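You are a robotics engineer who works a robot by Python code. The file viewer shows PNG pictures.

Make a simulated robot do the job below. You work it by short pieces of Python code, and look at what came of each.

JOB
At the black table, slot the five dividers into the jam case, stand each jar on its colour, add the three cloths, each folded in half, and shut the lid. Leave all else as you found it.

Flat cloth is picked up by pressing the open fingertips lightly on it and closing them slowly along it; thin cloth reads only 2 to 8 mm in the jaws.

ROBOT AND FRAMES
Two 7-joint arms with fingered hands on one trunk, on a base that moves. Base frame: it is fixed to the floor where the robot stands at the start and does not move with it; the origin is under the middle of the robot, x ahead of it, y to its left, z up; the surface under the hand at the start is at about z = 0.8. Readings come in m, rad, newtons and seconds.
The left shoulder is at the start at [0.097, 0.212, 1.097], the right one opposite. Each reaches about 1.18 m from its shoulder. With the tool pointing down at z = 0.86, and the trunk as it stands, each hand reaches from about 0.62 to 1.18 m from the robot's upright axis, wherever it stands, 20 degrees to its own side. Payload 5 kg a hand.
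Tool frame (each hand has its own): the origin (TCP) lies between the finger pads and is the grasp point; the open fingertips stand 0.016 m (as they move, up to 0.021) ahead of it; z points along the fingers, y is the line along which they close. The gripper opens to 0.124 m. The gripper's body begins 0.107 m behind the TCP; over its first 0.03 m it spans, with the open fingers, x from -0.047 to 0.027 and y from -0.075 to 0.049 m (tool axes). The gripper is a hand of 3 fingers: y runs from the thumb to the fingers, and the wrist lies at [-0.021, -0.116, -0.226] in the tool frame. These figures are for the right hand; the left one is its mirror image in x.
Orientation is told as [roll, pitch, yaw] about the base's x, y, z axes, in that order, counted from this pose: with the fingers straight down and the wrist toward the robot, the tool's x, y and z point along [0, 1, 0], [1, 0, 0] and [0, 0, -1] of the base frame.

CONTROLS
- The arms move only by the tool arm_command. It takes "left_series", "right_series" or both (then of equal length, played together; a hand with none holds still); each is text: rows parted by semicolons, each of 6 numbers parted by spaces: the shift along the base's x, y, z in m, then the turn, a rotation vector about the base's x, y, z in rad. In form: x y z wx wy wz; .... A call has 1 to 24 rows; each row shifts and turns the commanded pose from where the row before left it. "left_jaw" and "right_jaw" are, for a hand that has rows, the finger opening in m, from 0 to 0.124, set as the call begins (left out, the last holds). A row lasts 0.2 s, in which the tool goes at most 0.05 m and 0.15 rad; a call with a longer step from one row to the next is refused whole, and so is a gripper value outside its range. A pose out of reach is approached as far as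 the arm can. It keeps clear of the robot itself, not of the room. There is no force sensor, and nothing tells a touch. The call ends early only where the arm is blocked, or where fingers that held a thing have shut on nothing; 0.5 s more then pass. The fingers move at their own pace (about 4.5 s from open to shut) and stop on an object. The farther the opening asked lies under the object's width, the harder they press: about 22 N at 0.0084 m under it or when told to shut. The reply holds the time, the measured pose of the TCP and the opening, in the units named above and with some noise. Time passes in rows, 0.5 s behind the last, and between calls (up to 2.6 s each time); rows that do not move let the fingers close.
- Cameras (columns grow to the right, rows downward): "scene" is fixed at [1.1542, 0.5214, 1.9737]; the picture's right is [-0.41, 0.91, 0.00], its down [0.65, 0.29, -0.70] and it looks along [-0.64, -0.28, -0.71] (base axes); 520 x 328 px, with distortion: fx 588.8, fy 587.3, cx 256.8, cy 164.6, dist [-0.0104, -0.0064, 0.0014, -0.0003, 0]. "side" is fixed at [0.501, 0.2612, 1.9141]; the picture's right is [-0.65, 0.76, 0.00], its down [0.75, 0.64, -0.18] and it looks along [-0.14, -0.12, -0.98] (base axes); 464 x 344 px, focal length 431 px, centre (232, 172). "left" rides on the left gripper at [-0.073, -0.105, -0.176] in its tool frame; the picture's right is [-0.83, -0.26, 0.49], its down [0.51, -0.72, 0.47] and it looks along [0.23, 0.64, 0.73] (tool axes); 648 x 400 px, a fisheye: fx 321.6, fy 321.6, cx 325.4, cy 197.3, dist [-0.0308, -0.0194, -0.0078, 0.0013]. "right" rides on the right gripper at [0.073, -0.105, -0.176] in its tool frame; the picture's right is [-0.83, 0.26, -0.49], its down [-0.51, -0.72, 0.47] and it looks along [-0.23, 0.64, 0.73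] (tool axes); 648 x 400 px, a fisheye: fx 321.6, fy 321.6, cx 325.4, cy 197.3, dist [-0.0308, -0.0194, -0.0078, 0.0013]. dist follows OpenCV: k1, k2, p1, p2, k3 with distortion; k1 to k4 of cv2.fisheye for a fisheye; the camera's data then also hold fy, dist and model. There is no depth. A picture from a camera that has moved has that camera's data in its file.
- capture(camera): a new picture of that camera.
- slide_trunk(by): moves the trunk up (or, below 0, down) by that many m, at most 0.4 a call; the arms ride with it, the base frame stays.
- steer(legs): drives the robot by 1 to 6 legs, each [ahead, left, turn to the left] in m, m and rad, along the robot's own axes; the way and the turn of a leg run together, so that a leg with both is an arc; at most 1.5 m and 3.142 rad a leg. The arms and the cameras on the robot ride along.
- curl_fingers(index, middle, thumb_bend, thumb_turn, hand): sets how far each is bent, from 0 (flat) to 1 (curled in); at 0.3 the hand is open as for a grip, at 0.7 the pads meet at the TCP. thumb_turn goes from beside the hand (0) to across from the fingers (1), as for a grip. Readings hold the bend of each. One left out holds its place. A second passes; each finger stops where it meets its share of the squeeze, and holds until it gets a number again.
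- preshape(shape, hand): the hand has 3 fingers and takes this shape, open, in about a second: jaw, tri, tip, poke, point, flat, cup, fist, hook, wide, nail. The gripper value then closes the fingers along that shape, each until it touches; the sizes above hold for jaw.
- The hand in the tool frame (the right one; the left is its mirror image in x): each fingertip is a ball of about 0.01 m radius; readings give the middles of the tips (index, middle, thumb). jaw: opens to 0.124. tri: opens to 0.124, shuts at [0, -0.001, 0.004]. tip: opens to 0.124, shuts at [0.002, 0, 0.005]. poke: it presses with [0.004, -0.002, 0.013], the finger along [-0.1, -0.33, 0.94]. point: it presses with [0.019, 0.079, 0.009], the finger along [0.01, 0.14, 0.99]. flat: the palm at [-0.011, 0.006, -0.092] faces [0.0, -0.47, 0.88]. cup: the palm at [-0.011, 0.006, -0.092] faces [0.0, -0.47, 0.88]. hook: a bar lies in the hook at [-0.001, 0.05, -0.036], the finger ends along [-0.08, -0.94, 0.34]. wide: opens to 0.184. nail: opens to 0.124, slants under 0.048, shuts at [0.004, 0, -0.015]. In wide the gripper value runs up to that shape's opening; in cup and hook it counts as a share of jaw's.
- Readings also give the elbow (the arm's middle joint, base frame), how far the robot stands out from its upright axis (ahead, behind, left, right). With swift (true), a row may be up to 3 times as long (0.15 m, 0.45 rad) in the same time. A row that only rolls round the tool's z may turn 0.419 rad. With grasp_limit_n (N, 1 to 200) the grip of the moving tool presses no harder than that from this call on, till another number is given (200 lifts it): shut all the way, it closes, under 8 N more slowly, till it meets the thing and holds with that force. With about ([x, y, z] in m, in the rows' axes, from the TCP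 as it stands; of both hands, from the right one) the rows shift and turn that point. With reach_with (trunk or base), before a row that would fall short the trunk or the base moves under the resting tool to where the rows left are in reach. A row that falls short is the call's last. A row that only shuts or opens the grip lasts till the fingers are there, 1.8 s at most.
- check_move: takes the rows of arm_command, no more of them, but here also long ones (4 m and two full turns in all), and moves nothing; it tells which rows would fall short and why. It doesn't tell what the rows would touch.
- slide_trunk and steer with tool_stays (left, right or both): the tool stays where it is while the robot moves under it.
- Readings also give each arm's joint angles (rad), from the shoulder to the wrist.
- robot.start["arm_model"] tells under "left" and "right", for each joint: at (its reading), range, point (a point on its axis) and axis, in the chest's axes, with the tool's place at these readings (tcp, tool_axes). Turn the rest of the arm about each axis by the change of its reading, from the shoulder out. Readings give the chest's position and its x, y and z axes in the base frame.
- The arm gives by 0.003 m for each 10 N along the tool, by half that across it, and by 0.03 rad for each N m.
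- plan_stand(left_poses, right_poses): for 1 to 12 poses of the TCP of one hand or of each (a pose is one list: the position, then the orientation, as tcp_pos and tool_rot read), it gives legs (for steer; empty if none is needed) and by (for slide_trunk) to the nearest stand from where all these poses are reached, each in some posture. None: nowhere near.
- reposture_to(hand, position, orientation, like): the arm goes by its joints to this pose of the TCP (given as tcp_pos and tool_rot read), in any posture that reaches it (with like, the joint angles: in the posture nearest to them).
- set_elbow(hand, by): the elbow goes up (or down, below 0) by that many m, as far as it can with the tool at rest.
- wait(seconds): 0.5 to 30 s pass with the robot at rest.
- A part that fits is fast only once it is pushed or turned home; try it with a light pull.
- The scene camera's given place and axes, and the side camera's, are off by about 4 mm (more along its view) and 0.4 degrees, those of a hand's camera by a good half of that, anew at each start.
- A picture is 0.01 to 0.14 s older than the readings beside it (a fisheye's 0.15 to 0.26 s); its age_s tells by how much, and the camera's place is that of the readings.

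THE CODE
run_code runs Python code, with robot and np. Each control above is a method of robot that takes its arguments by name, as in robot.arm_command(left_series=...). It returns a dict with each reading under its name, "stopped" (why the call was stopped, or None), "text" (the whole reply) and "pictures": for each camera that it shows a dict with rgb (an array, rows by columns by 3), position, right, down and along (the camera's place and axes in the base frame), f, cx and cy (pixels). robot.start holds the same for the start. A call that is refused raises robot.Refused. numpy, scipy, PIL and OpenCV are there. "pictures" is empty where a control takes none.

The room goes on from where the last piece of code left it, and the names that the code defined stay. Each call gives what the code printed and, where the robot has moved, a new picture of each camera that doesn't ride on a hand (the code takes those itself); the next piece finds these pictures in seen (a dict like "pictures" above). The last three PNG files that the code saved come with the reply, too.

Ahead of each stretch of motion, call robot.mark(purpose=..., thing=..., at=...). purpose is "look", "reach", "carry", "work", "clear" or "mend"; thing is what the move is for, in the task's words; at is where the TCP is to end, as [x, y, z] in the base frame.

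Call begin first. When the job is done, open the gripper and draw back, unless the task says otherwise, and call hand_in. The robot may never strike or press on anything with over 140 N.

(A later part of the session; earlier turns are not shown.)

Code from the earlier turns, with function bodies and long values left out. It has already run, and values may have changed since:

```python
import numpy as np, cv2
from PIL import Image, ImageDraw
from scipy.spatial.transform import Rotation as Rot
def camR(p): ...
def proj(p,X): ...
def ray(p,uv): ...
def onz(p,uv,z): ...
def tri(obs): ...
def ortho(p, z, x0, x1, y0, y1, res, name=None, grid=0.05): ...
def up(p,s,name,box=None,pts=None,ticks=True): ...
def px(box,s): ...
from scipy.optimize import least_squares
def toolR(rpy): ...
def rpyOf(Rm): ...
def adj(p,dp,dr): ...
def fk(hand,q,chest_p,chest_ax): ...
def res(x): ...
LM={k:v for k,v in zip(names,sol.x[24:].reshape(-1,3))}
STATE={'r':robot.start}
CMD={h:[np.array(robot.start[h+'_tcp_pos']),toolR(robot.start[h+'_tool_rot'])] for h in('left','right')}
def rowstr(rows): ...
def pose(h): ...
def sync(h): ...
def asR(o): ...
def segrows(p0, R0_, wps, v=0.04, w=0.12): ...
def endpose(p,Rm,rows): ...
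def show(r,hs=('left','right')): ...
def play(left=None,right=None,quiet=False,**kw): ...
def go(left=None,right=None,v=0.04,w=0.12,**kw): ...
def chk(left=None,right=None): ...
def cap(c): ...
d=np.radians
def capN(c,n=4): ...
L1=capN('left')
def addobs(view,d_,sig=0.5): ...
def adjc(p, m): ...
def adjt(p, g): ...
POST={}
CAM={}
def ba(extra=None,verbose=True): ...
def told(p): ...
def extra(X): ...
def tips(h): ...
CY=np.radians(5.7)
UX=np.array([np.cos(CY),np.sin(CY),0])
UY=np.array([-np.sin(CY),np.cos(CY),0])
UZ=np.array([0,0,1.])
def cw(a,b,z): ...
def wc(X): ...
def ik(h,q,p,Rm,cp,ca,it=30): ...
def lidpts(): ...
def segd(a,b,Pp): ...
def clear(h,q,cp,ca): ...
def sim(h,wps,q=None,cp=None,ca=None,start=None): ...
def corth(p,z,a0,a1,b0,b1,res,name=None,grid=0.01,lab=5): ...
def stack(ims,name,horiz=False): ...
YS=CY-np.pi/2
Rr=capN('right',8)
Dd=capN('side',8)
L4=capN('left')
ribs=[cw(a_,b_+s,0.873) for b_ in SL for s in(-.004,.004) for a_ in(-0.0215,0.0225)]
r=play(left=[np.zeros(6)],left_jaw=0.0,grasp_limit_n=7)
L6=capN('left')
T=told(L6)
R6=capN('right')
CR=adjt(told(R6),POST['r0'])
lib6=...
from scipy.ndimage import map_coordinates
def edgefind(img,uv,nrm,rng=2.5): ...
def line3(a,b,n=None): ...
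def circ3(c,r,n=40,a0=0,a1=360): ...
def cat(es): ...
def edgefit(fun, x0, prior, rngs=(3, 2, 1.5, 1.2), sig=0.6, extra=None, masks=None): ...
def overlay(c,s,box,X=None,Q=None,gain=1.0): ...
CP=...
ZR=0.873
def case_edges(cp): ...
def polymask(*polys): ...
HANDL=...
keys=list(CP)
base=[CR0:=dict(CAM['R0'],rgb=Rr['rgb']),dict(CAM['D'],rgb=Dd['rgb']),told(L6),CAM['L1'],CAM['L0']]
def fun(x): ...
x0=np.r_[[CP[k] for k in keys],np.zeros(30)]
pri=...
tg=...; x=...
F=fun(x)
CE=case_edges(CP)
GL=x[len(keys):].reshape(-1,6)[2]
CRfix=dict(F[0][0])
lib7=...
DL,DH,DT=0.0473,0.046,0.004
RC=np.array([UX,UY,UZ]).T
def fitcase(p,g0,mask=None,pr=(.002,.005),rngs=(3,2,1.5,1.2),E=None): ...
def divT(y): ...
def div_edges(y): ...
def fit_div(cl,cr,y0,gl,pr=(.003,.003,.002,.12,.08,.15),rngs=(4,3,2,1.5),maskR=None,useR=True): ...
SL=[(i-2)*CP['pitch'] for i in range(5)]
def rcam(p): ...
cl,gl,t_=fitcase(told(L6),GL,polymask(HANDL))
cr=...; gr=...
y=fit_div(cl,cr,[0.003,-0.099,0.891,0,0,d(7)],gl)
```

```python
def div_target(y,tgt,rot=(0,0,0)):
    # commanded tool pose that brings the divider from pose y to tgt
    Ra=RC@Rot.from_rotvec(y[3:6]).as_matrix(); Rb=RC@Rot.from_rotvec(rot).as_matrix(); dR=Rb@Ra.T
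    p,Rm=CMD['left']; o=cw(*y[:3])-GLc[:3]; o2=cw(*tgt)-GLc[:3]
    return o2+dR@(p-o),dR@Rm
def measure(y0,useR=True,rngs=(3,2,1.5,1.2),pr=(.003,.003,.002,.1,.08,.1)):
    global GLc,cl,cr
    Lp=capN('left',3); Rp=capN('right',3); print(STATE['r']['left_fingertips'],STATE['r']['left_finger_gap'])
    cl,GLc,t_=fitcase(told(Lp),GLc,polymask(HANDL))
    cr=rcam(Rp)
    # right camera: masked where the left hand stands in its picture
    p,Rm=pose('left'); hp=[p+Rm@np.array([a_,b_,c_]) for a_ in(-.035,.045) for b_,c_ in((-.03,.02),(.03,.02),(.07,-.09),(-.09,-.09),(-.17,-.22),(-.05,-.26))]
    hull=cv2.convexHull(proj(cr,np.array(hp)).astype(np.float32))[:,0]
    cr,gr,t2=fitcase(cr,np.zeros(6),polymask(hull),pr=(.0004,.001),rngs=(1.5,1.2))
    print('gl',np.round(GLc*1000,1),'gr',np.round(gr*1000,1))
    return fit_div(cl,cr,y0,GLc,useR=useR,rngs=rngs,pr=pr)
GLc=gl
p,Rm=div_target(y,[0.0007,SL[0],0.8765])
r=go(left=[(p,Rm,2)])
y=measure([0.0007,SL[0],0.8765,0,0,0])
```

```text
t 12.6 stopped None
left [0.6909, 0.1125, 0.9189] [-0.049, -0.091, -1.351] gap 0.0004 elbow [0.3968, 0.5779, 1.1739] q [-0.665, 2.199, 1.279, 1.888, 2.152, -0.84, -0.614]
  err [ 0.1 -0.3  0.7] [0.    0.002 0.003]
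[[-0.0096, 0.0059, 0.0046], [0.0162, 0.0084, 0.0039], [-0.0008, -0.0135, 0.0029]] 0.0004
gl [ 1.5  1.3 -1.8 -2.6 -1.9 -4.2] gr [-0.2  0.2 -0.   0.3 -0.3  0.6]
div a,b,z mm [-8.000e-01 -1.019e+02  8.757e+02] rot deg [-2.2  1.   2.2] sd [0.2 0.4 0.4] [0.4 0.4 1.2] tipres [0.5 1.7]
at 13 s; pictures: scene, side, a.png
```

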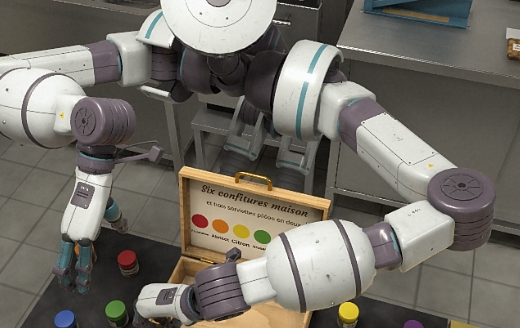

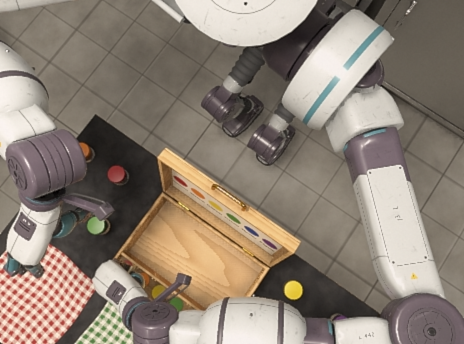

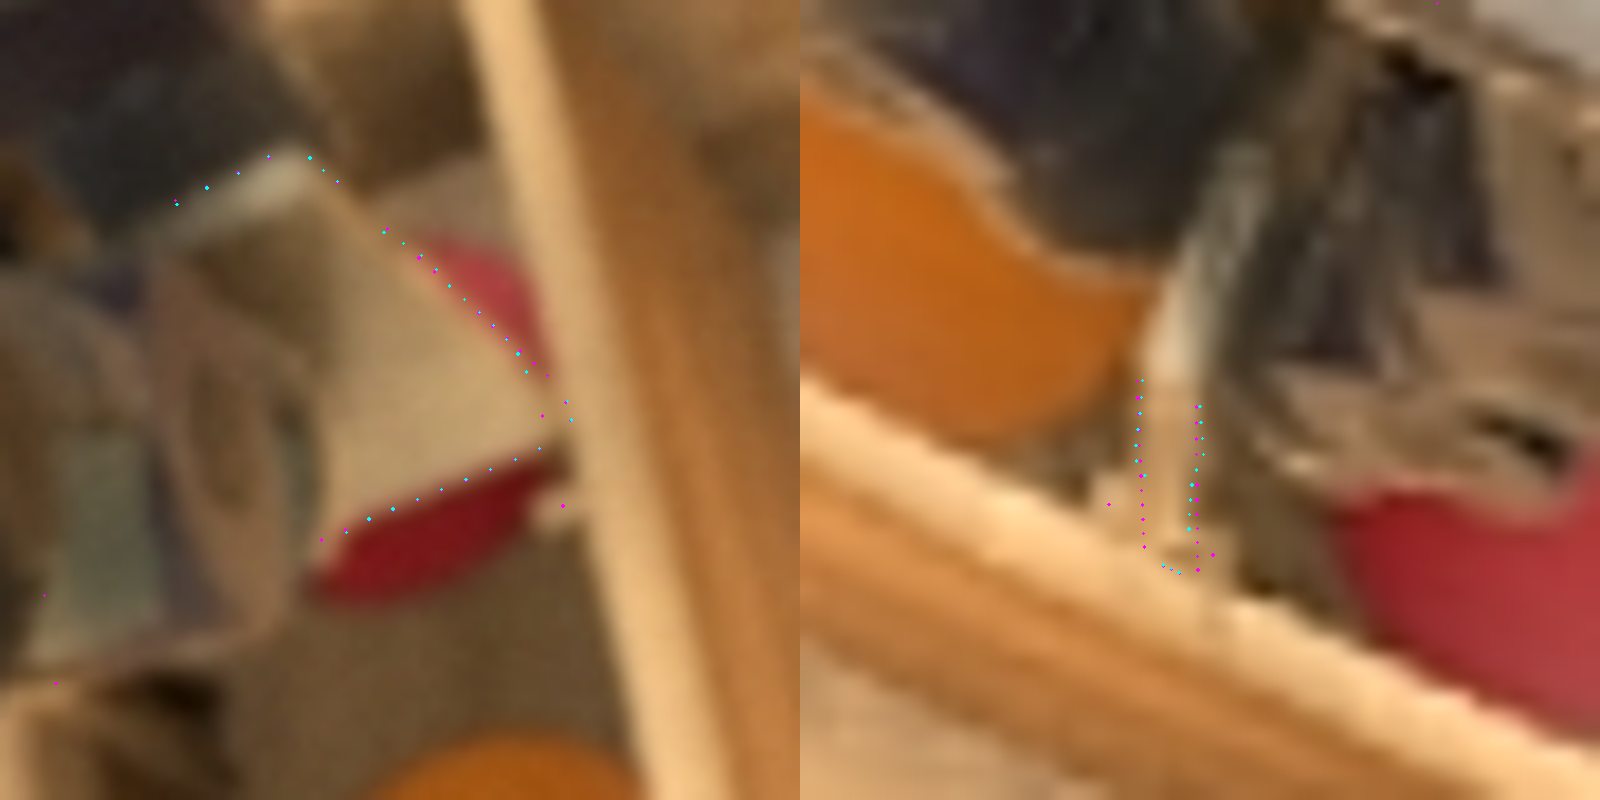

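```python
y2=y.copy(); y2[0]=0.0; y2[1]=-0.1018
p,Rm=div_target(y2,[0.0007,SL[0],0.875])
robot.mark(purpose='work',thing='first divider',at=list(p-[0,0,0.032]))
r=go(left=[(p,Rm,1),(p-[0,0,0.0065],None,3)])
y=measure([0.0007,SL[0],0.8685,0,0,0],rngs=(2,1.5,1.2))
```

```text
t 13.9 stopped None
left [0.6909, 0.112, 0.9107] [-0.025, -0.052, -1.393] gap 0.0007 elbow [0.4031, 0.572, 1.1769] q [-0.661, 2.218, 1.269, 1.885, 2.129, -0.859, -0.635]
  err [ 0.  -0.2 -0.3] [ 0.004 -0.001  0.001]
[[-0.0096, 0.0059, 0.0046], [0.0162, 0.0084, 0.0039], [-0.0008, -0.0135, 0.0029]] 0.0007
gl [ 1.8  0.5 -0.4 -5.5  1.7  0.2] gr [ 0.1 -0.2 -0.2 -0.7 -0.6  0.4]
div a,b,z mm [   0.9 -101.9  869.2] rot deg [-0.6 -0.9  1.3] sd [0.2 0.5 0.5] [0.4 0.5 1.4] tipres [1.  1.6]
at 14 s; pictures: scene, side, a.png
```

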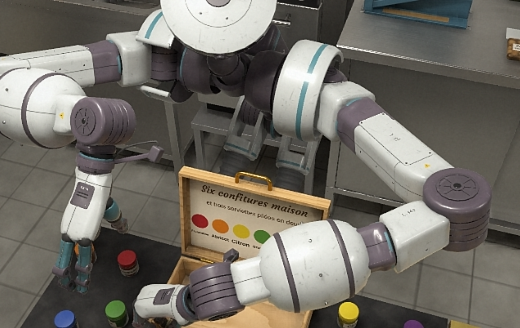

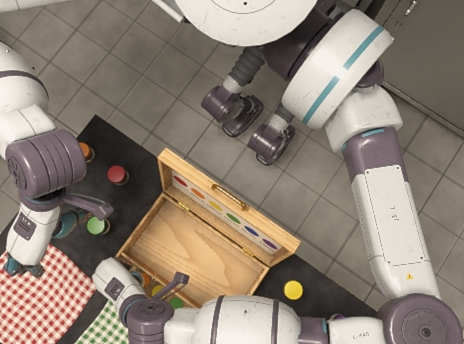

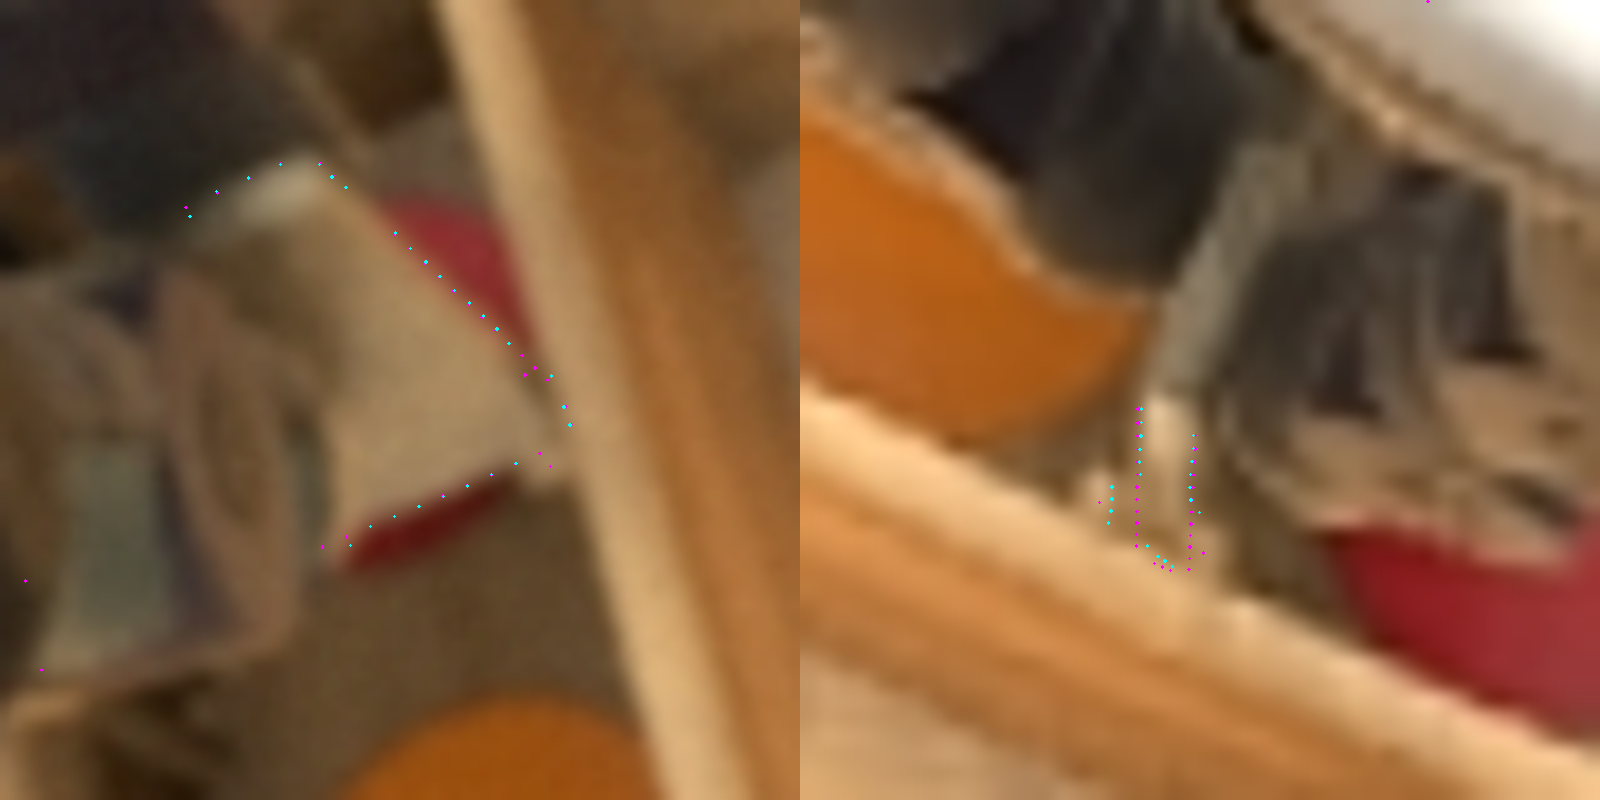

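```python
p,Rm=CMD['left']
r=go(left=[(p+0.0005*UY-[0,0,0.020],None,3),(p+0.0005*UY-[0,0,0.0275],None,2)])
y=measure([0.0007,SL[0],0.843,0,0,0],rngs=(2,1.5,1.2))
```

```text
t 15.2 stopped None
left [0.6915, 0.1125, 0.8836] [-0.025, -0.052, -1.393] gap 0.0007 elbow [0.4059, 0.5721, 1.167] q [-0.691, 2.222, 1.248, 1.885, 2.112, -0.824, -0.653]
  err [ 0.7 -0.2  0.1] [ 0.004 -0.001  0.001]
[[-0.0096, 0.0059, 0.0046], [0.0162, 0.0084, 0.0039], [-0.0008, -0.0135, 0.0029]] 0.0007
gl [ 2.   0.7  0.7 -6.7  3.8  0.7] gr [ 0.1 -0.2 -0.  -0.3 -0.4  0.5]
div a,b,z mm [   3.7 -102.6  840.7] rot deg [-0.5 -2.2  2.7] sd [0.3 0.5 0.5] [0.5 0.5 1.6] tipres [1.7 2.4]
at 15 s; pictures: scene, side, a.png
```

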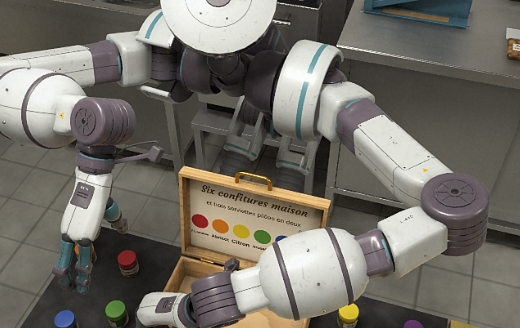

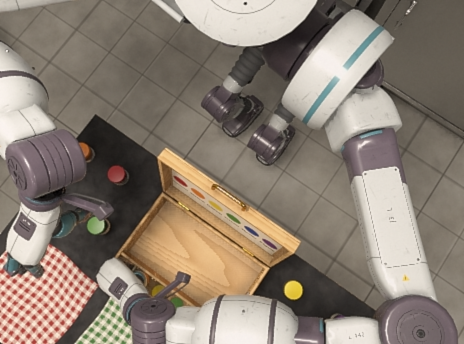

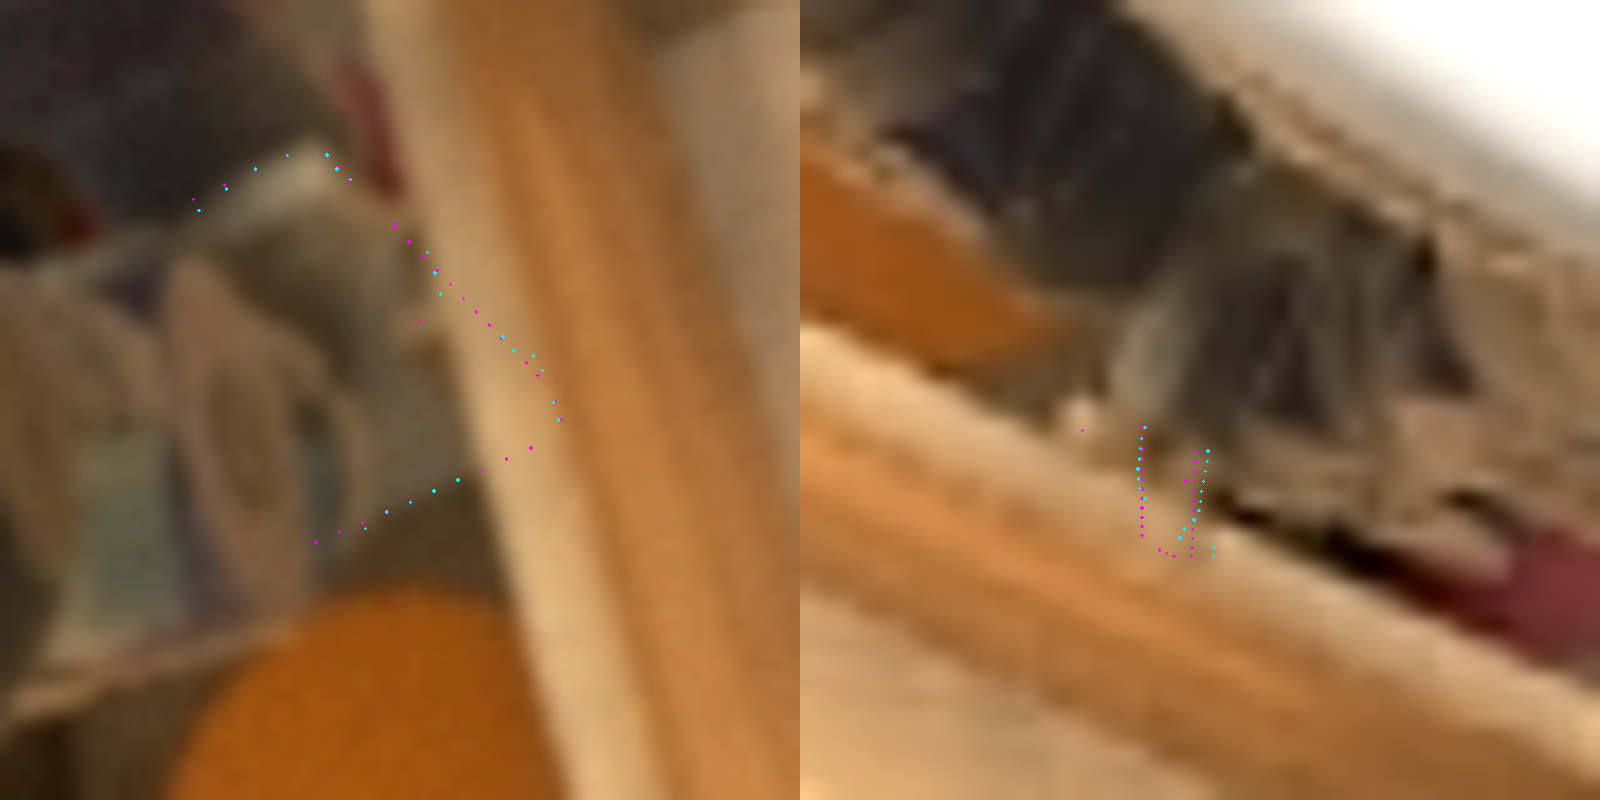

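```python
p,Rm=CMD['left']
r=go(left=[(p-[0,0,0.002],None,1)]); print(r['left_fingertips'])
robot.mark(purpose='clear',thing='first divider',at=list(p+[0,0.01,0.06]))
r=play(left=[np.zeros(6)],left_jaw=0.014); print(r['left_fingertips'])
r=go(left=[(p+[0,0,0.03],None,2),(cw(-0.02,-0.06,0.955),[0,0,d(-80)],2)])
Lp=capN('left'); Rp=capN('right')
cl,GLc,t_=fitcase(told(Lp),GLc,polymask(HANDL)); cr=rcam(Rp)
def divbox(b,z0=0.843): 
    f=divT(np.array([0.0007,b,z0,0,0,0])); return np.array([f(a_*DL/2,b_*DT/2,z) for a_ in(-1,1) for b_ in(-1,1) for z in(0,DH)])
u,v=proj(cl,cw(0,SL[0],0.87)).astype(int); u2,v2=proj(cr,cw(0,SL[0],0.87)).astype(int)
stack([overlay(cl,8,(u-50,v-50,u+50,v+50),divbox(SL[0])),overlay(cr,13.33,(u2-30,v2-30,u2+30,v2+30),divbox(SL[0]))],'a.png',True)
```

```text
t 15.5 stopped None
left [0.6915, 0.1124, 0.8832] [-0.024, -0.054, -1.392] gap 0.0007 elbow [0.4059, 0.5721, 1.167] q [-0.691, 2.222, 1.248, 1.885, 2.112, -0.822, -0.653]
  err [ 0.7 -0.3  1.7] [ 0.002 -0.002  0.002]
[[-0.0095, 0.0049, 0.0051], [0.0162, 0.0084, 0.0039], [-0.0008, -0.0135, 0.0029]]
t 16.8 stopped None
left [0.6915, 0.1124, 0.8811] [-0.025, -0.052, -1.393] gap 0.0159 elbow [0.4058, 0.5718, 1.1659] q [-0.693, 2.222, 1.246, 1.887, 2.11, -0.82, -0.653]
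  err [ 0.7 -0.3 -0.4] [ 0.004 -0.001  0.001]
[[-0.009, 0.0166, 0.0051], [0.0164, 0.0158, 0.0043], [0.0005, -0.0182, 0.0044]]
t 18.1 stopped None
left [0.6718, 0.1524, 0.9552] [0.003, -0.005, -1.391] gap 0.0155 elbow [0.3689, 0.5951, 1.193] q [-0.579, 2.145, 1.281, 1.929, 2.119, -0.963, -0.613]
  err [-0.5  0.3  0.2] [-0.004 -0.004  0.005]
at 18 s; pictures: scene, side, a.png
```

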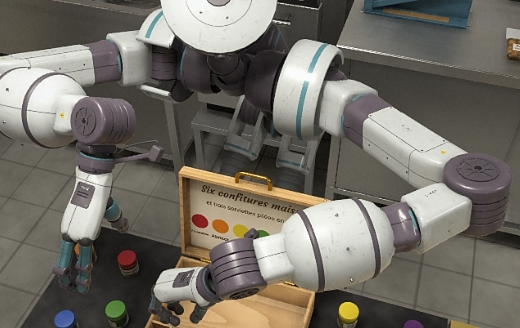

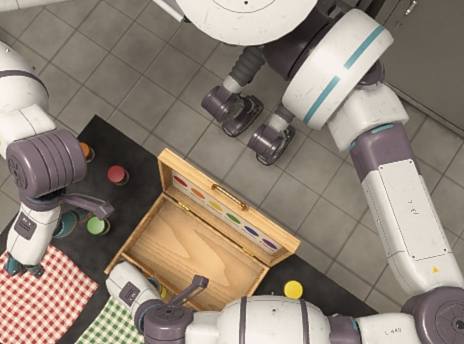

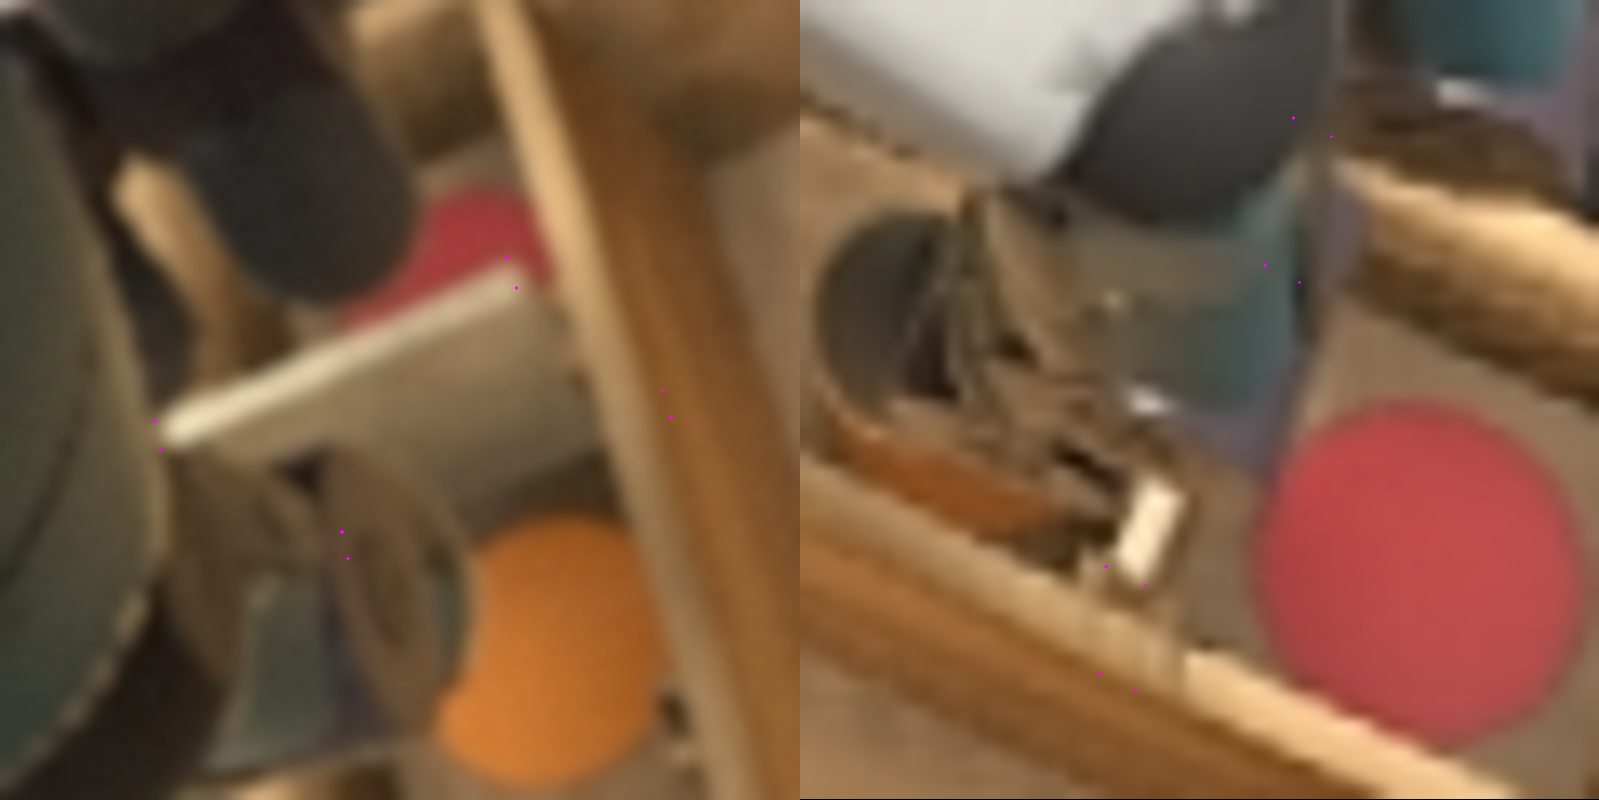

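```python
a=px((270,170),8)
T=told(L4)
ur=np.array([np.cos(d(18.3)),np.sin(d(18.3)),0]); un=np.array([-ur[1],ur[0],0])
P_={k:LM[k]-POST['lrack'][:3] for k in LM}
print({k:np.round(v,4) for k,v in P_.items() if k.startswith('div')})
nn=np.array([P_['div%dn'%i] for i in range(1,6)]); print(np.degrees(np.arctan2(*(nn[-1]-nn[0])[1::-1])),np.linalg.norm(nn[-1]-nn[0])/4)
# fit top faces in the rack views
def topface(c,ang,z):
    u=np.array([np.cos(ang),np.sin(ang),0]); n=np.array([-u[1],u[0],0]); c=np.array([c[0],c[1],z]); l=DL/2; t=DT/2
    return cat([line3(c-(l-.002)*u-t*n,c+(l-.002)*u-t*n,12),line3(c-(l-.002)*u+t*n,c+(l-.002)*u+t*n,12),line3(c-l*u-.3*t*n,c-l*u+.3*t*n,3),line3(c+l*u-.3*t*n,c+l*u+.3*t*n,3)])
RK={}
for i in range(1,5):
    c0=P_['div%dn'%i]+DL/2*ur
    vs=[told(L1),told(L4)]
    x,sd_,tg=edgefit(lambda x:[(v_,topface(x[:2],x[2],0.854)) for v_ in vs],np.r_[c0[:2],d(18.3)],np.array([.002,.002,.03]),rngs=(2,1.5,1.2),masks=[polymask([(0,170),(250,100),(320,175),(343,230),(330,250),(352,290),(300,330)]),polymask(HANDL)])
    RK[i]=x; print(i,np.round(x[:2],4),np.round(np.degrees(x[2]),1),np.round(c0,4),[t[2].sum() for t in tg])
X=np.concatenate([topface(x[:2],x[2],0.854)[0] for x in RK.values()])
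stack([overlay(told(L1),6,(300,160,430,330),X),overlay(told(L4),6,(280,130,430,330),X)],'a.png',True)
```

```text
{'div1n': array([0.5794, 0.4129, 0.8551]), 'div1f': array([0.6252, 0.4292, 0.855 ]), 'div2n': array([0.5665, 0.4507, 0.8551]), 'div3n': array([0.5544, 0.4893, 0.8549]), 'div3f': array([0.5994, 0.5042, 0.8551]), 'div4n': array([0.5418, 0.5273, 0.855 ]), 'div4f': array([0.5871, 0.5419, 0.8551]), 'div5n': array([0.5295, 0.5652, 0.8549]), 'div5f': array([0.5738, 0.5801, 0.8551])}
108.13551170894408 0.04004954282244425
1 [0.6016 0.4185] 18.3 [0.6018 0.4203 0.8551] [np.int64(13), np.int64(16)]
2 [0.589  0.4571] 18.3 [0.5889 0.4582 0.8551] [np.int64(15), np.int64(13)]
3 [0.5766 0.4959] 18.7 [0.5769 0.4967 0.8549] [np.int64(30), np.int64(9)]
4 [0.5643 0.534 ] 19.0 [0.5642 0.5347 0.855 ] [np.int64(30), np.int64(9)]
at 18 s; pictures: a.png
```

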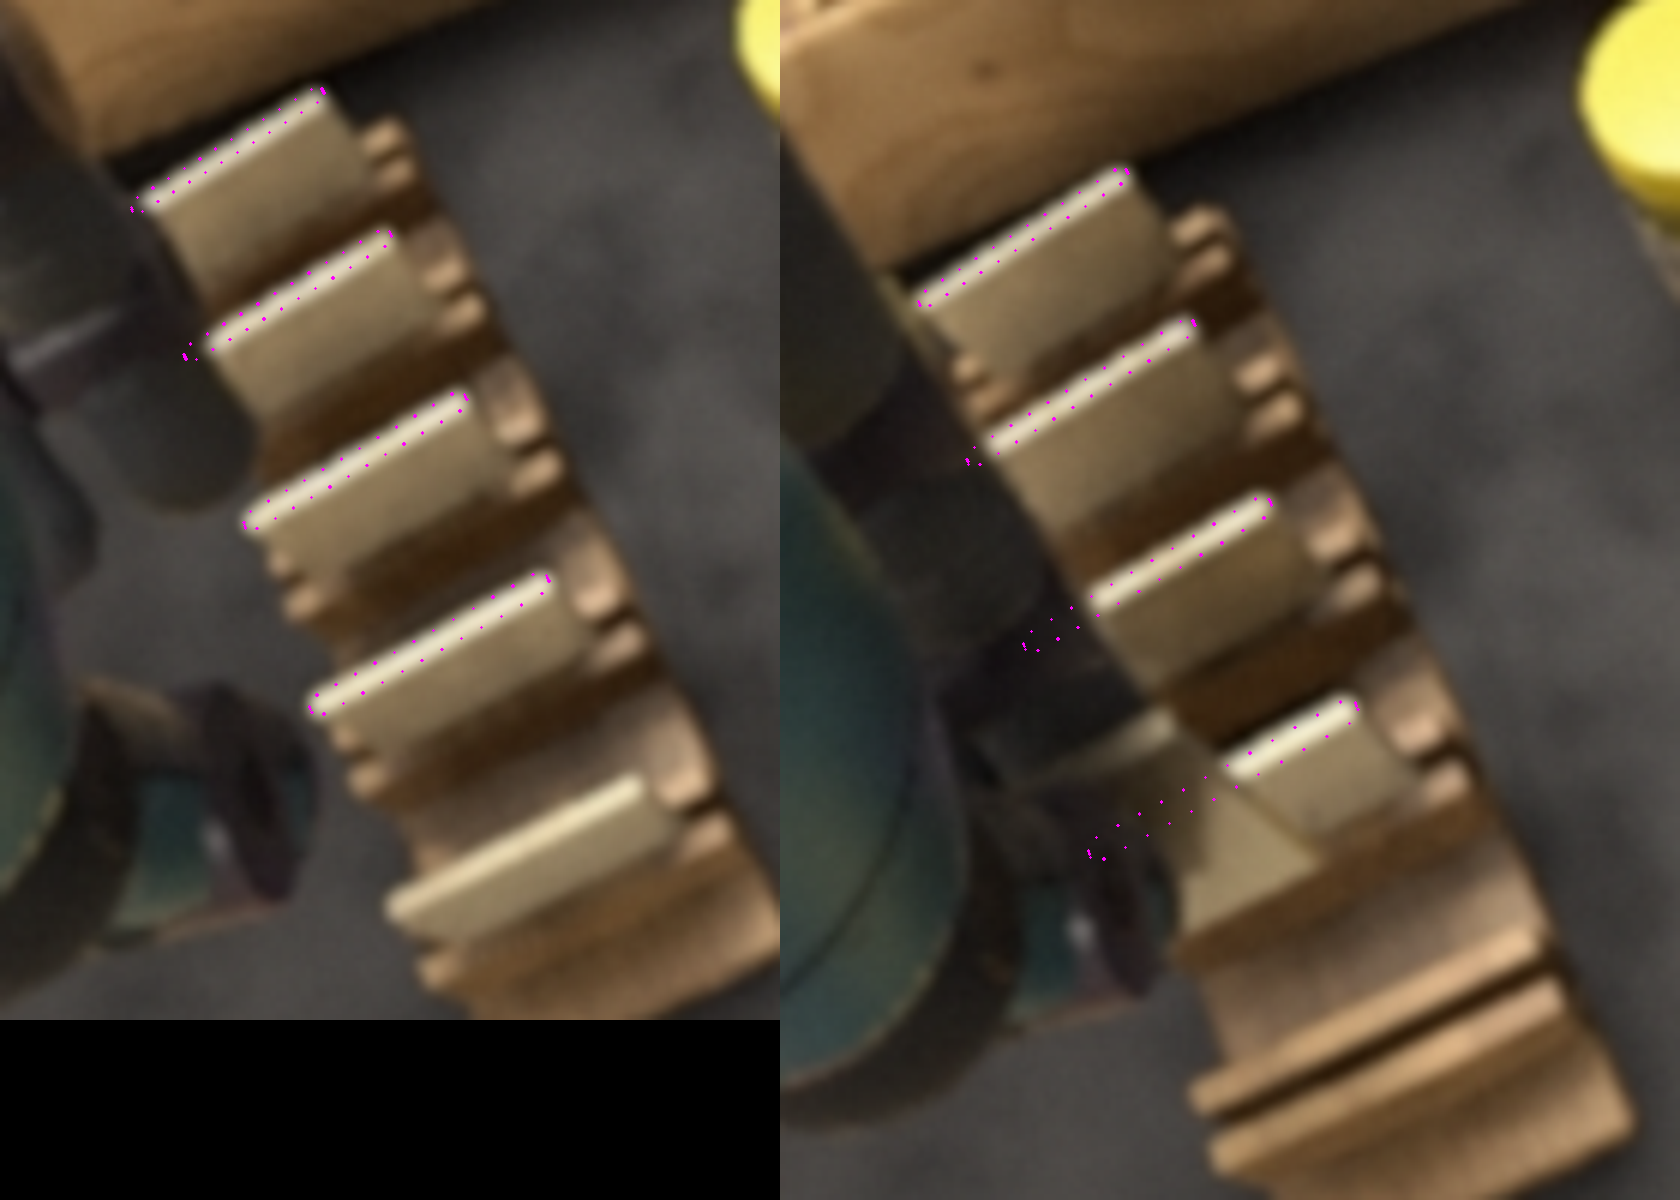

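```python
lib8=r'''
def flow(h,wps,R1=None,v=0.045,w=0.13,rad=0.04,vend=0.015,vstart=0.03,rot=(0.0,0.85),n=None,start=None):
    # rounded polyline through wps, eased; the turn is spread over part of the way
    p0,Ra=CMD[h] if start is None else start; Pp=[np.array(p0)]+[np.array(x,float) for x in wps]; pts=[Pp[0]]
    for i in range(1,len(Pp)-1):
        a,b,c=Pp[i-1],Pp[i],Pp[i+1]; la=np.linalg.norm(b-a); lc=np.linalg.norm(c-b)
        A=b+(a-b)/la*min(rad,la*.5); C=b+(c-b)/lc*min(rad,lc*.5)
        pts+=[(1-t)**2*A+2*t*(1-t)*b+t*t*C for t in np.linspace(0,1,12)]
    pts.append(Pp[-1]); pts=np.array(pts); s=np.r_[0,np.cumsum(np.linalg.norm(np.diff(pts,axis=0),axis=1)+1e-9)]; Ln=s[-1]
    Rb=Ra if R1 is None else asR(R1); rv=Rot.from_matrix(Rb@Ra.T).as_rotvec(); ang=np.linalg.norm(rv)
    ss=np.linspace(0,Ln,400); vv=np.minimum(v,np.minimum(np.sqrt(vstart**2+2*0.012*ss),np.sqrt(vend**2+2*0.009*(Ln-ss))))
    if ang>1e-6: vv=np.where((ss>=rot[0]*Ln)&(ss<=rot[1]*Ln),np.minimum(vv,w/ang*(rot[1]-rot[0])*Ln),vv)
    tt=np.r_[0,np.cumsum(np.diff(ss)/vv[1:])]; N=max(int(np.ceil(tt[-1])),n or 1)
    sk=np.interp(np.linspace(0,tt[-1],N+1),tt,ss); Q=np.stack([np.interp(sk,s,pts[:,k]) for k in range(3)],1)
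    fr=np.clip((sk/Ln-rot[0])/(rot[1]-rot[0]),0,1)
    return [np.r_[Q[i+1]-Q[i],rv*(fr[i+1]-fr[i])] for i in range(N)]
Z=lambda z:np.array([0,0,z])
def atz(p,z): return np.array([p[0],p[1],z])
'''
open('lib8.py','w').write(lib8); exec(lib8)
YR=d(18.3-90)
def divgrip(i): return np.r_[RK[i][:2],0.849]+0.0028*un+0.0005*ur
def pick_div(i,name,first=[]):
    g=divgrip(i); robot.mark(purpose='reach',thing=name,at=list(g))
    r=play(left=flow('left',first+[atz(g,0.935),g],[0,0,YR],vend=0.01,rot=(0.08,0.8)))
    if abs(pose('left')[0][2]-g[2])>0.003: print('HIGH'); return
    r=play(left=[np.zeros(6)],left_jaw=0.0,grasp_limit_n=7); print(r['left_fingertips'],r['left_bend'])
pick_div(4,'second divider')
Lp=capN('left'); up(told(Lp),8,'a.png',(270,190,420,330),pts=tips('left'))
```

```text
t 21.1 stopped None
left [0.5637, 0.5386, 0.8503] [0.004, -0.009, -1.248] gap 0.0148 elbow [0.105, 0.691, 1.0829] q [-0.497, 1.506, 1.096, 1.789, 2.138, -1.269, -1.189]
  err [-0.2  1.8  1.3] [-0.007 -0.007  0.003]
t 22.6 stopped None
left [0.5641, 0.5371, 0.8495] [0.001, -0.005, -1.25] gap 0.0007 elbow [0.106, 0.6911, 1.0841] q [-0.499, 1.508, 1.096, 1.791, 2.135, -1.269, -1.187]
  err [0.2 0.3 0.5] [-0.004 -0.003  0.001]
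[[-0.008, 0.0105, 0.005], [0.0163, 0.0113, 0.0043], [-0.0004, -0.0094, 0.0042]] [0.69, 0.69, 0.7, 1.0]
at 23 s; pictures: scene, side, a.png
```

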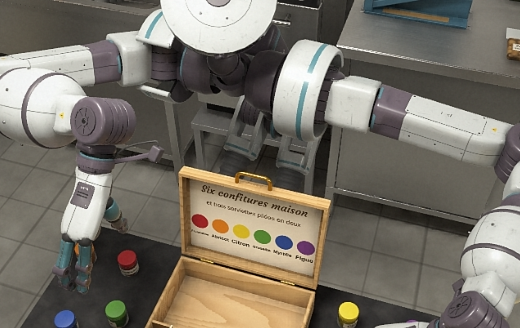

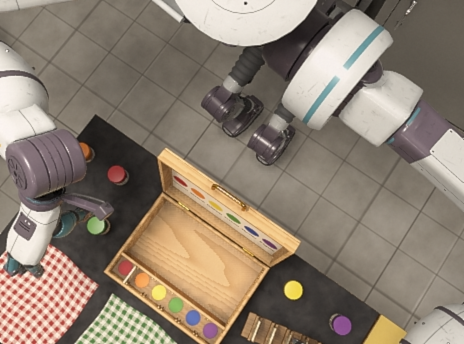

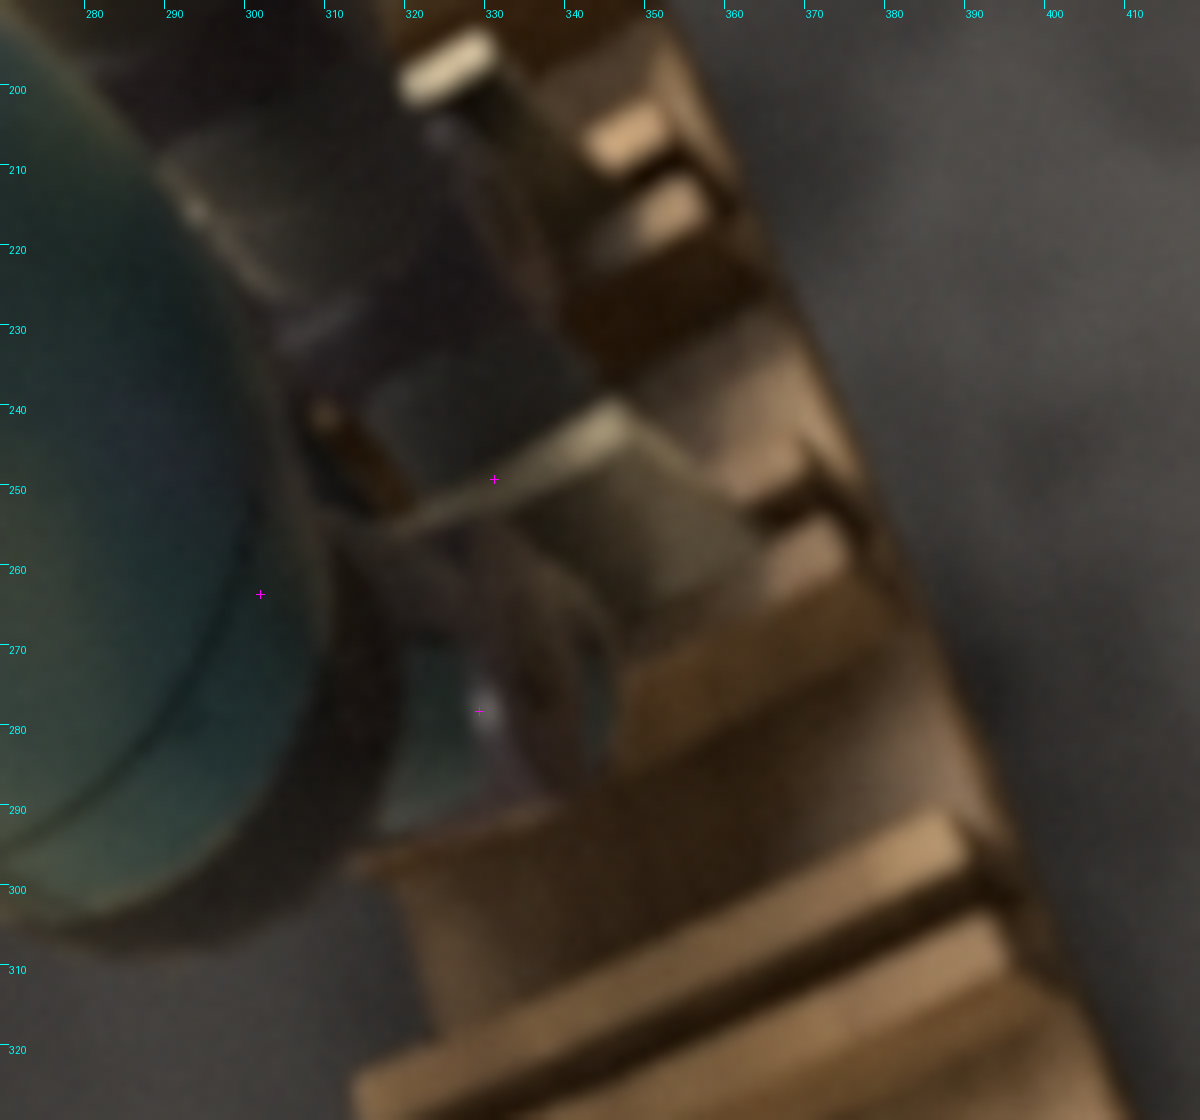

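```python
def carry_div(k,name):
    global y
    t=cw(0.001,SL[k]+0.002,0.924)-np.array([0.002,0.0005,-0.0005]); p=CMD['left'][0]
    robot.mark(purpose='carry',thing=name,at=list(t))
    rows=segrows(*CMD['left'],[(p+Z(0.006),None,1),(p+Z(0.02),None,1)]); s=endpose(*CMD['left'],rows)
    rows+=flow('left',[atz(p,0.948),atz(t,0.948),t],[0,0,YS],vend=0.01,vstart=0.022,rot=(0.12,0.85),rad=0.03,start=s)
    r=play(left=rows)
    y=measure([0.001,SL[k],0.8825,0,0,0],rngs=(4,3,2,1.5,1.2),pr=(.003,.003,.002,.1,.08,.1))
GLc=np.array([2,0.5,-0.5,-5,1.5,0.5])/1000
carry_div(1,'second divider')
```

```text
t 26.0 stopped None
left [0.69, 0.1653, 0.9238] [-0.005, 0.0, -1.466] gap 0.0007 elbow [0.382, 0.589, 1.1812] q [-0.63, 2.166, 1.267, 1.855, 2.169, -0.986, -0.77]
  err [-0.   0.1 -0.7] [-0.001  0.005  0.005]
[[-0.008, 0.0105, 0.005], [0.016, 0.0112, 0.0051], [-0.0004, -0.0094, 0.0042]] 0.0007
gl [ 2.3  0.2  1.1 -1.6  3.  -0.2] gr [-0.1 -0.8  0.1 -0.6 -0.5 -0.4]
div a,b,z mm [  1.7 -53.2 883.3] rot deg [-0.6  1.   0.9] sd [0.2 0.4 0.5] [0.4 0.4 1.1] tipres [0.9 1.7]
at 26 s; pictures: scene, side, a.png
```

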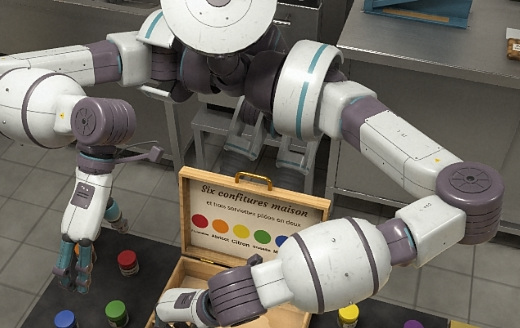

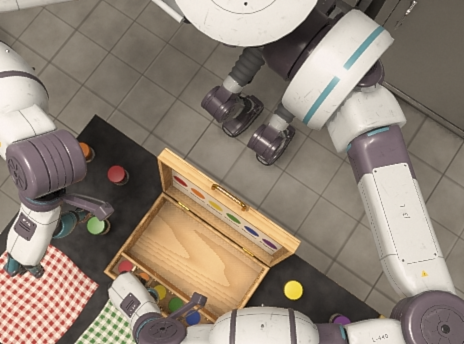

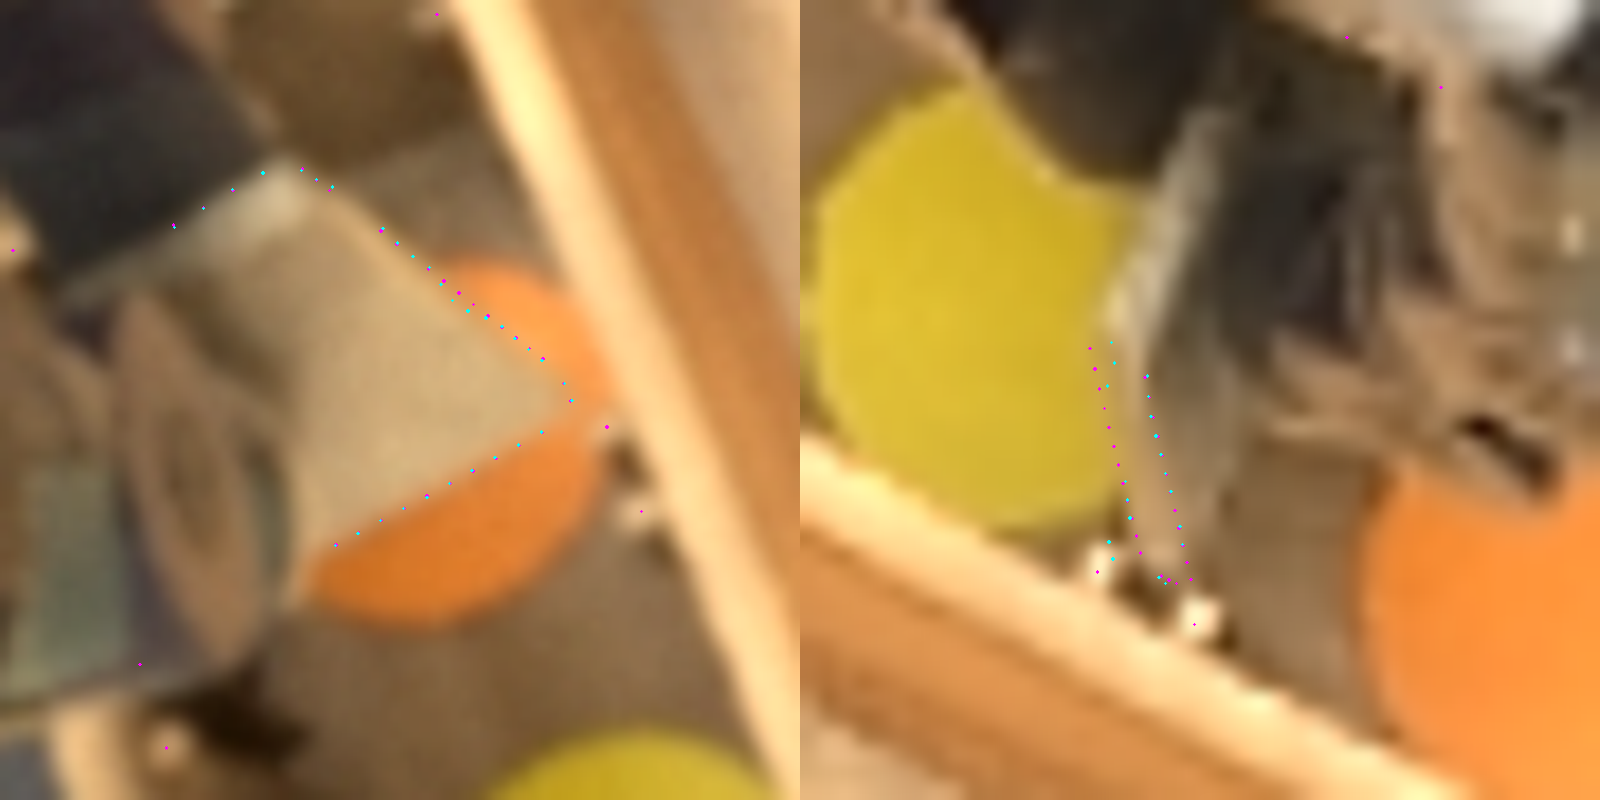

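```python
def feed(k,name,yy):
    global y
    p,Rm=div_target(yy,[0.0007,SL[k]-0.0003,0.8775])
    robot.mark(purpose='work',thing=name,at=list(p-Z(0.035)))
    f0=np.array(STATE['r']['left_fingertips'])
    r=go(left=[(p,Rm,2),(p-Z(0.0095),None,3)])
    y=measure([0.0007,SL[k],0.868,0,0,0],rngs=(2,1.5,1.2))
    ez=pose('left')[0][2]-CMD['left'][0][2]; df=np.abs(np.array(r['left_fingertips'])-f0).max()
    print('ez',ez,'df',df); return ez<0.001 and y[2]<0.8705 and df<0.0012
def home(k,name):
    p,Rm=CMD['left']
    r=go(left=[(p-Z(0.021),None,3),(p-Z(0.0275),None,2)]); print(r['left_fingertips'])
    ez=pose('left')[0][2]-CMD['left'][0][2]
    if ez>0.004: print('HIGH'); return False
    robot.mark(purpose='clear',thing=name,at=list(p+Z(0.03)))
    r=play(left=[np.zeros(6)],left_jaw=0.013,quiet=True); print(r['left_fingertips'],r['left_finger_gap']); return True
ok=feed(1,'second divider',y)
if ok: print(home(1,'second divider'))
```

```text
t 27.3 stopped None
left [0.6889, 0.1668, 0.9089] [0.018, 0.007, -1.48] gap 0.0007 elbow [0.3799, 0.5911, 1.176] q [-0.639, 2.159, 1.253, 1.871, 2.142, -0.962, -0.787]
  err [ 0.8 -0.1 -0.3] [-0.004 -0.001  0.006]
[[-0.008, 0.0105, 0.005], [0.016, 0.0112, 0.0051], [-0.0004, -0.0094, 0.0042]] 0.0007
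gl [ 1.8  0.3  0.8 -3.5  1.9 -0.1] gr [-0.2 -0.4  0.  -0.2 -0.4 -0.1]
div a,b,z mm [  1.  -50.9 868.3] rot deg [ 0.  -0.3  0.1] sd [0.3 0.4 0.5] [0.4 0.5 1.2] tipres [0.9 1.6]
ez -0.00028634228270663087 df 0.0
t 28.6 stopped None
left [0.6885, 0.1668, 0.8838] [0.018, 0.007, -1.48] gap 0.0011 elbow [0.3829, 0.5899, 1.1679] q [-0.667, 2.161, 1.232, 1.874, 2.126, -0.925, -0.803]
  err [ 0.4 -0.1  2.1] [-0.004 -0.001  0.006]
[[-0.008, 0.0105, 0.005], [0.0158, 0.0108, 0.0036], [0.0003, -0.0106, 0.0034]]
[[-0.008, 0.0158, 0.0048], [0.0159, 0.0155, 0.0042], [-0.0004, -0.0168, 0.0035]] 0.0118
True
at 30 s; pictures: scene, side, a.png
```

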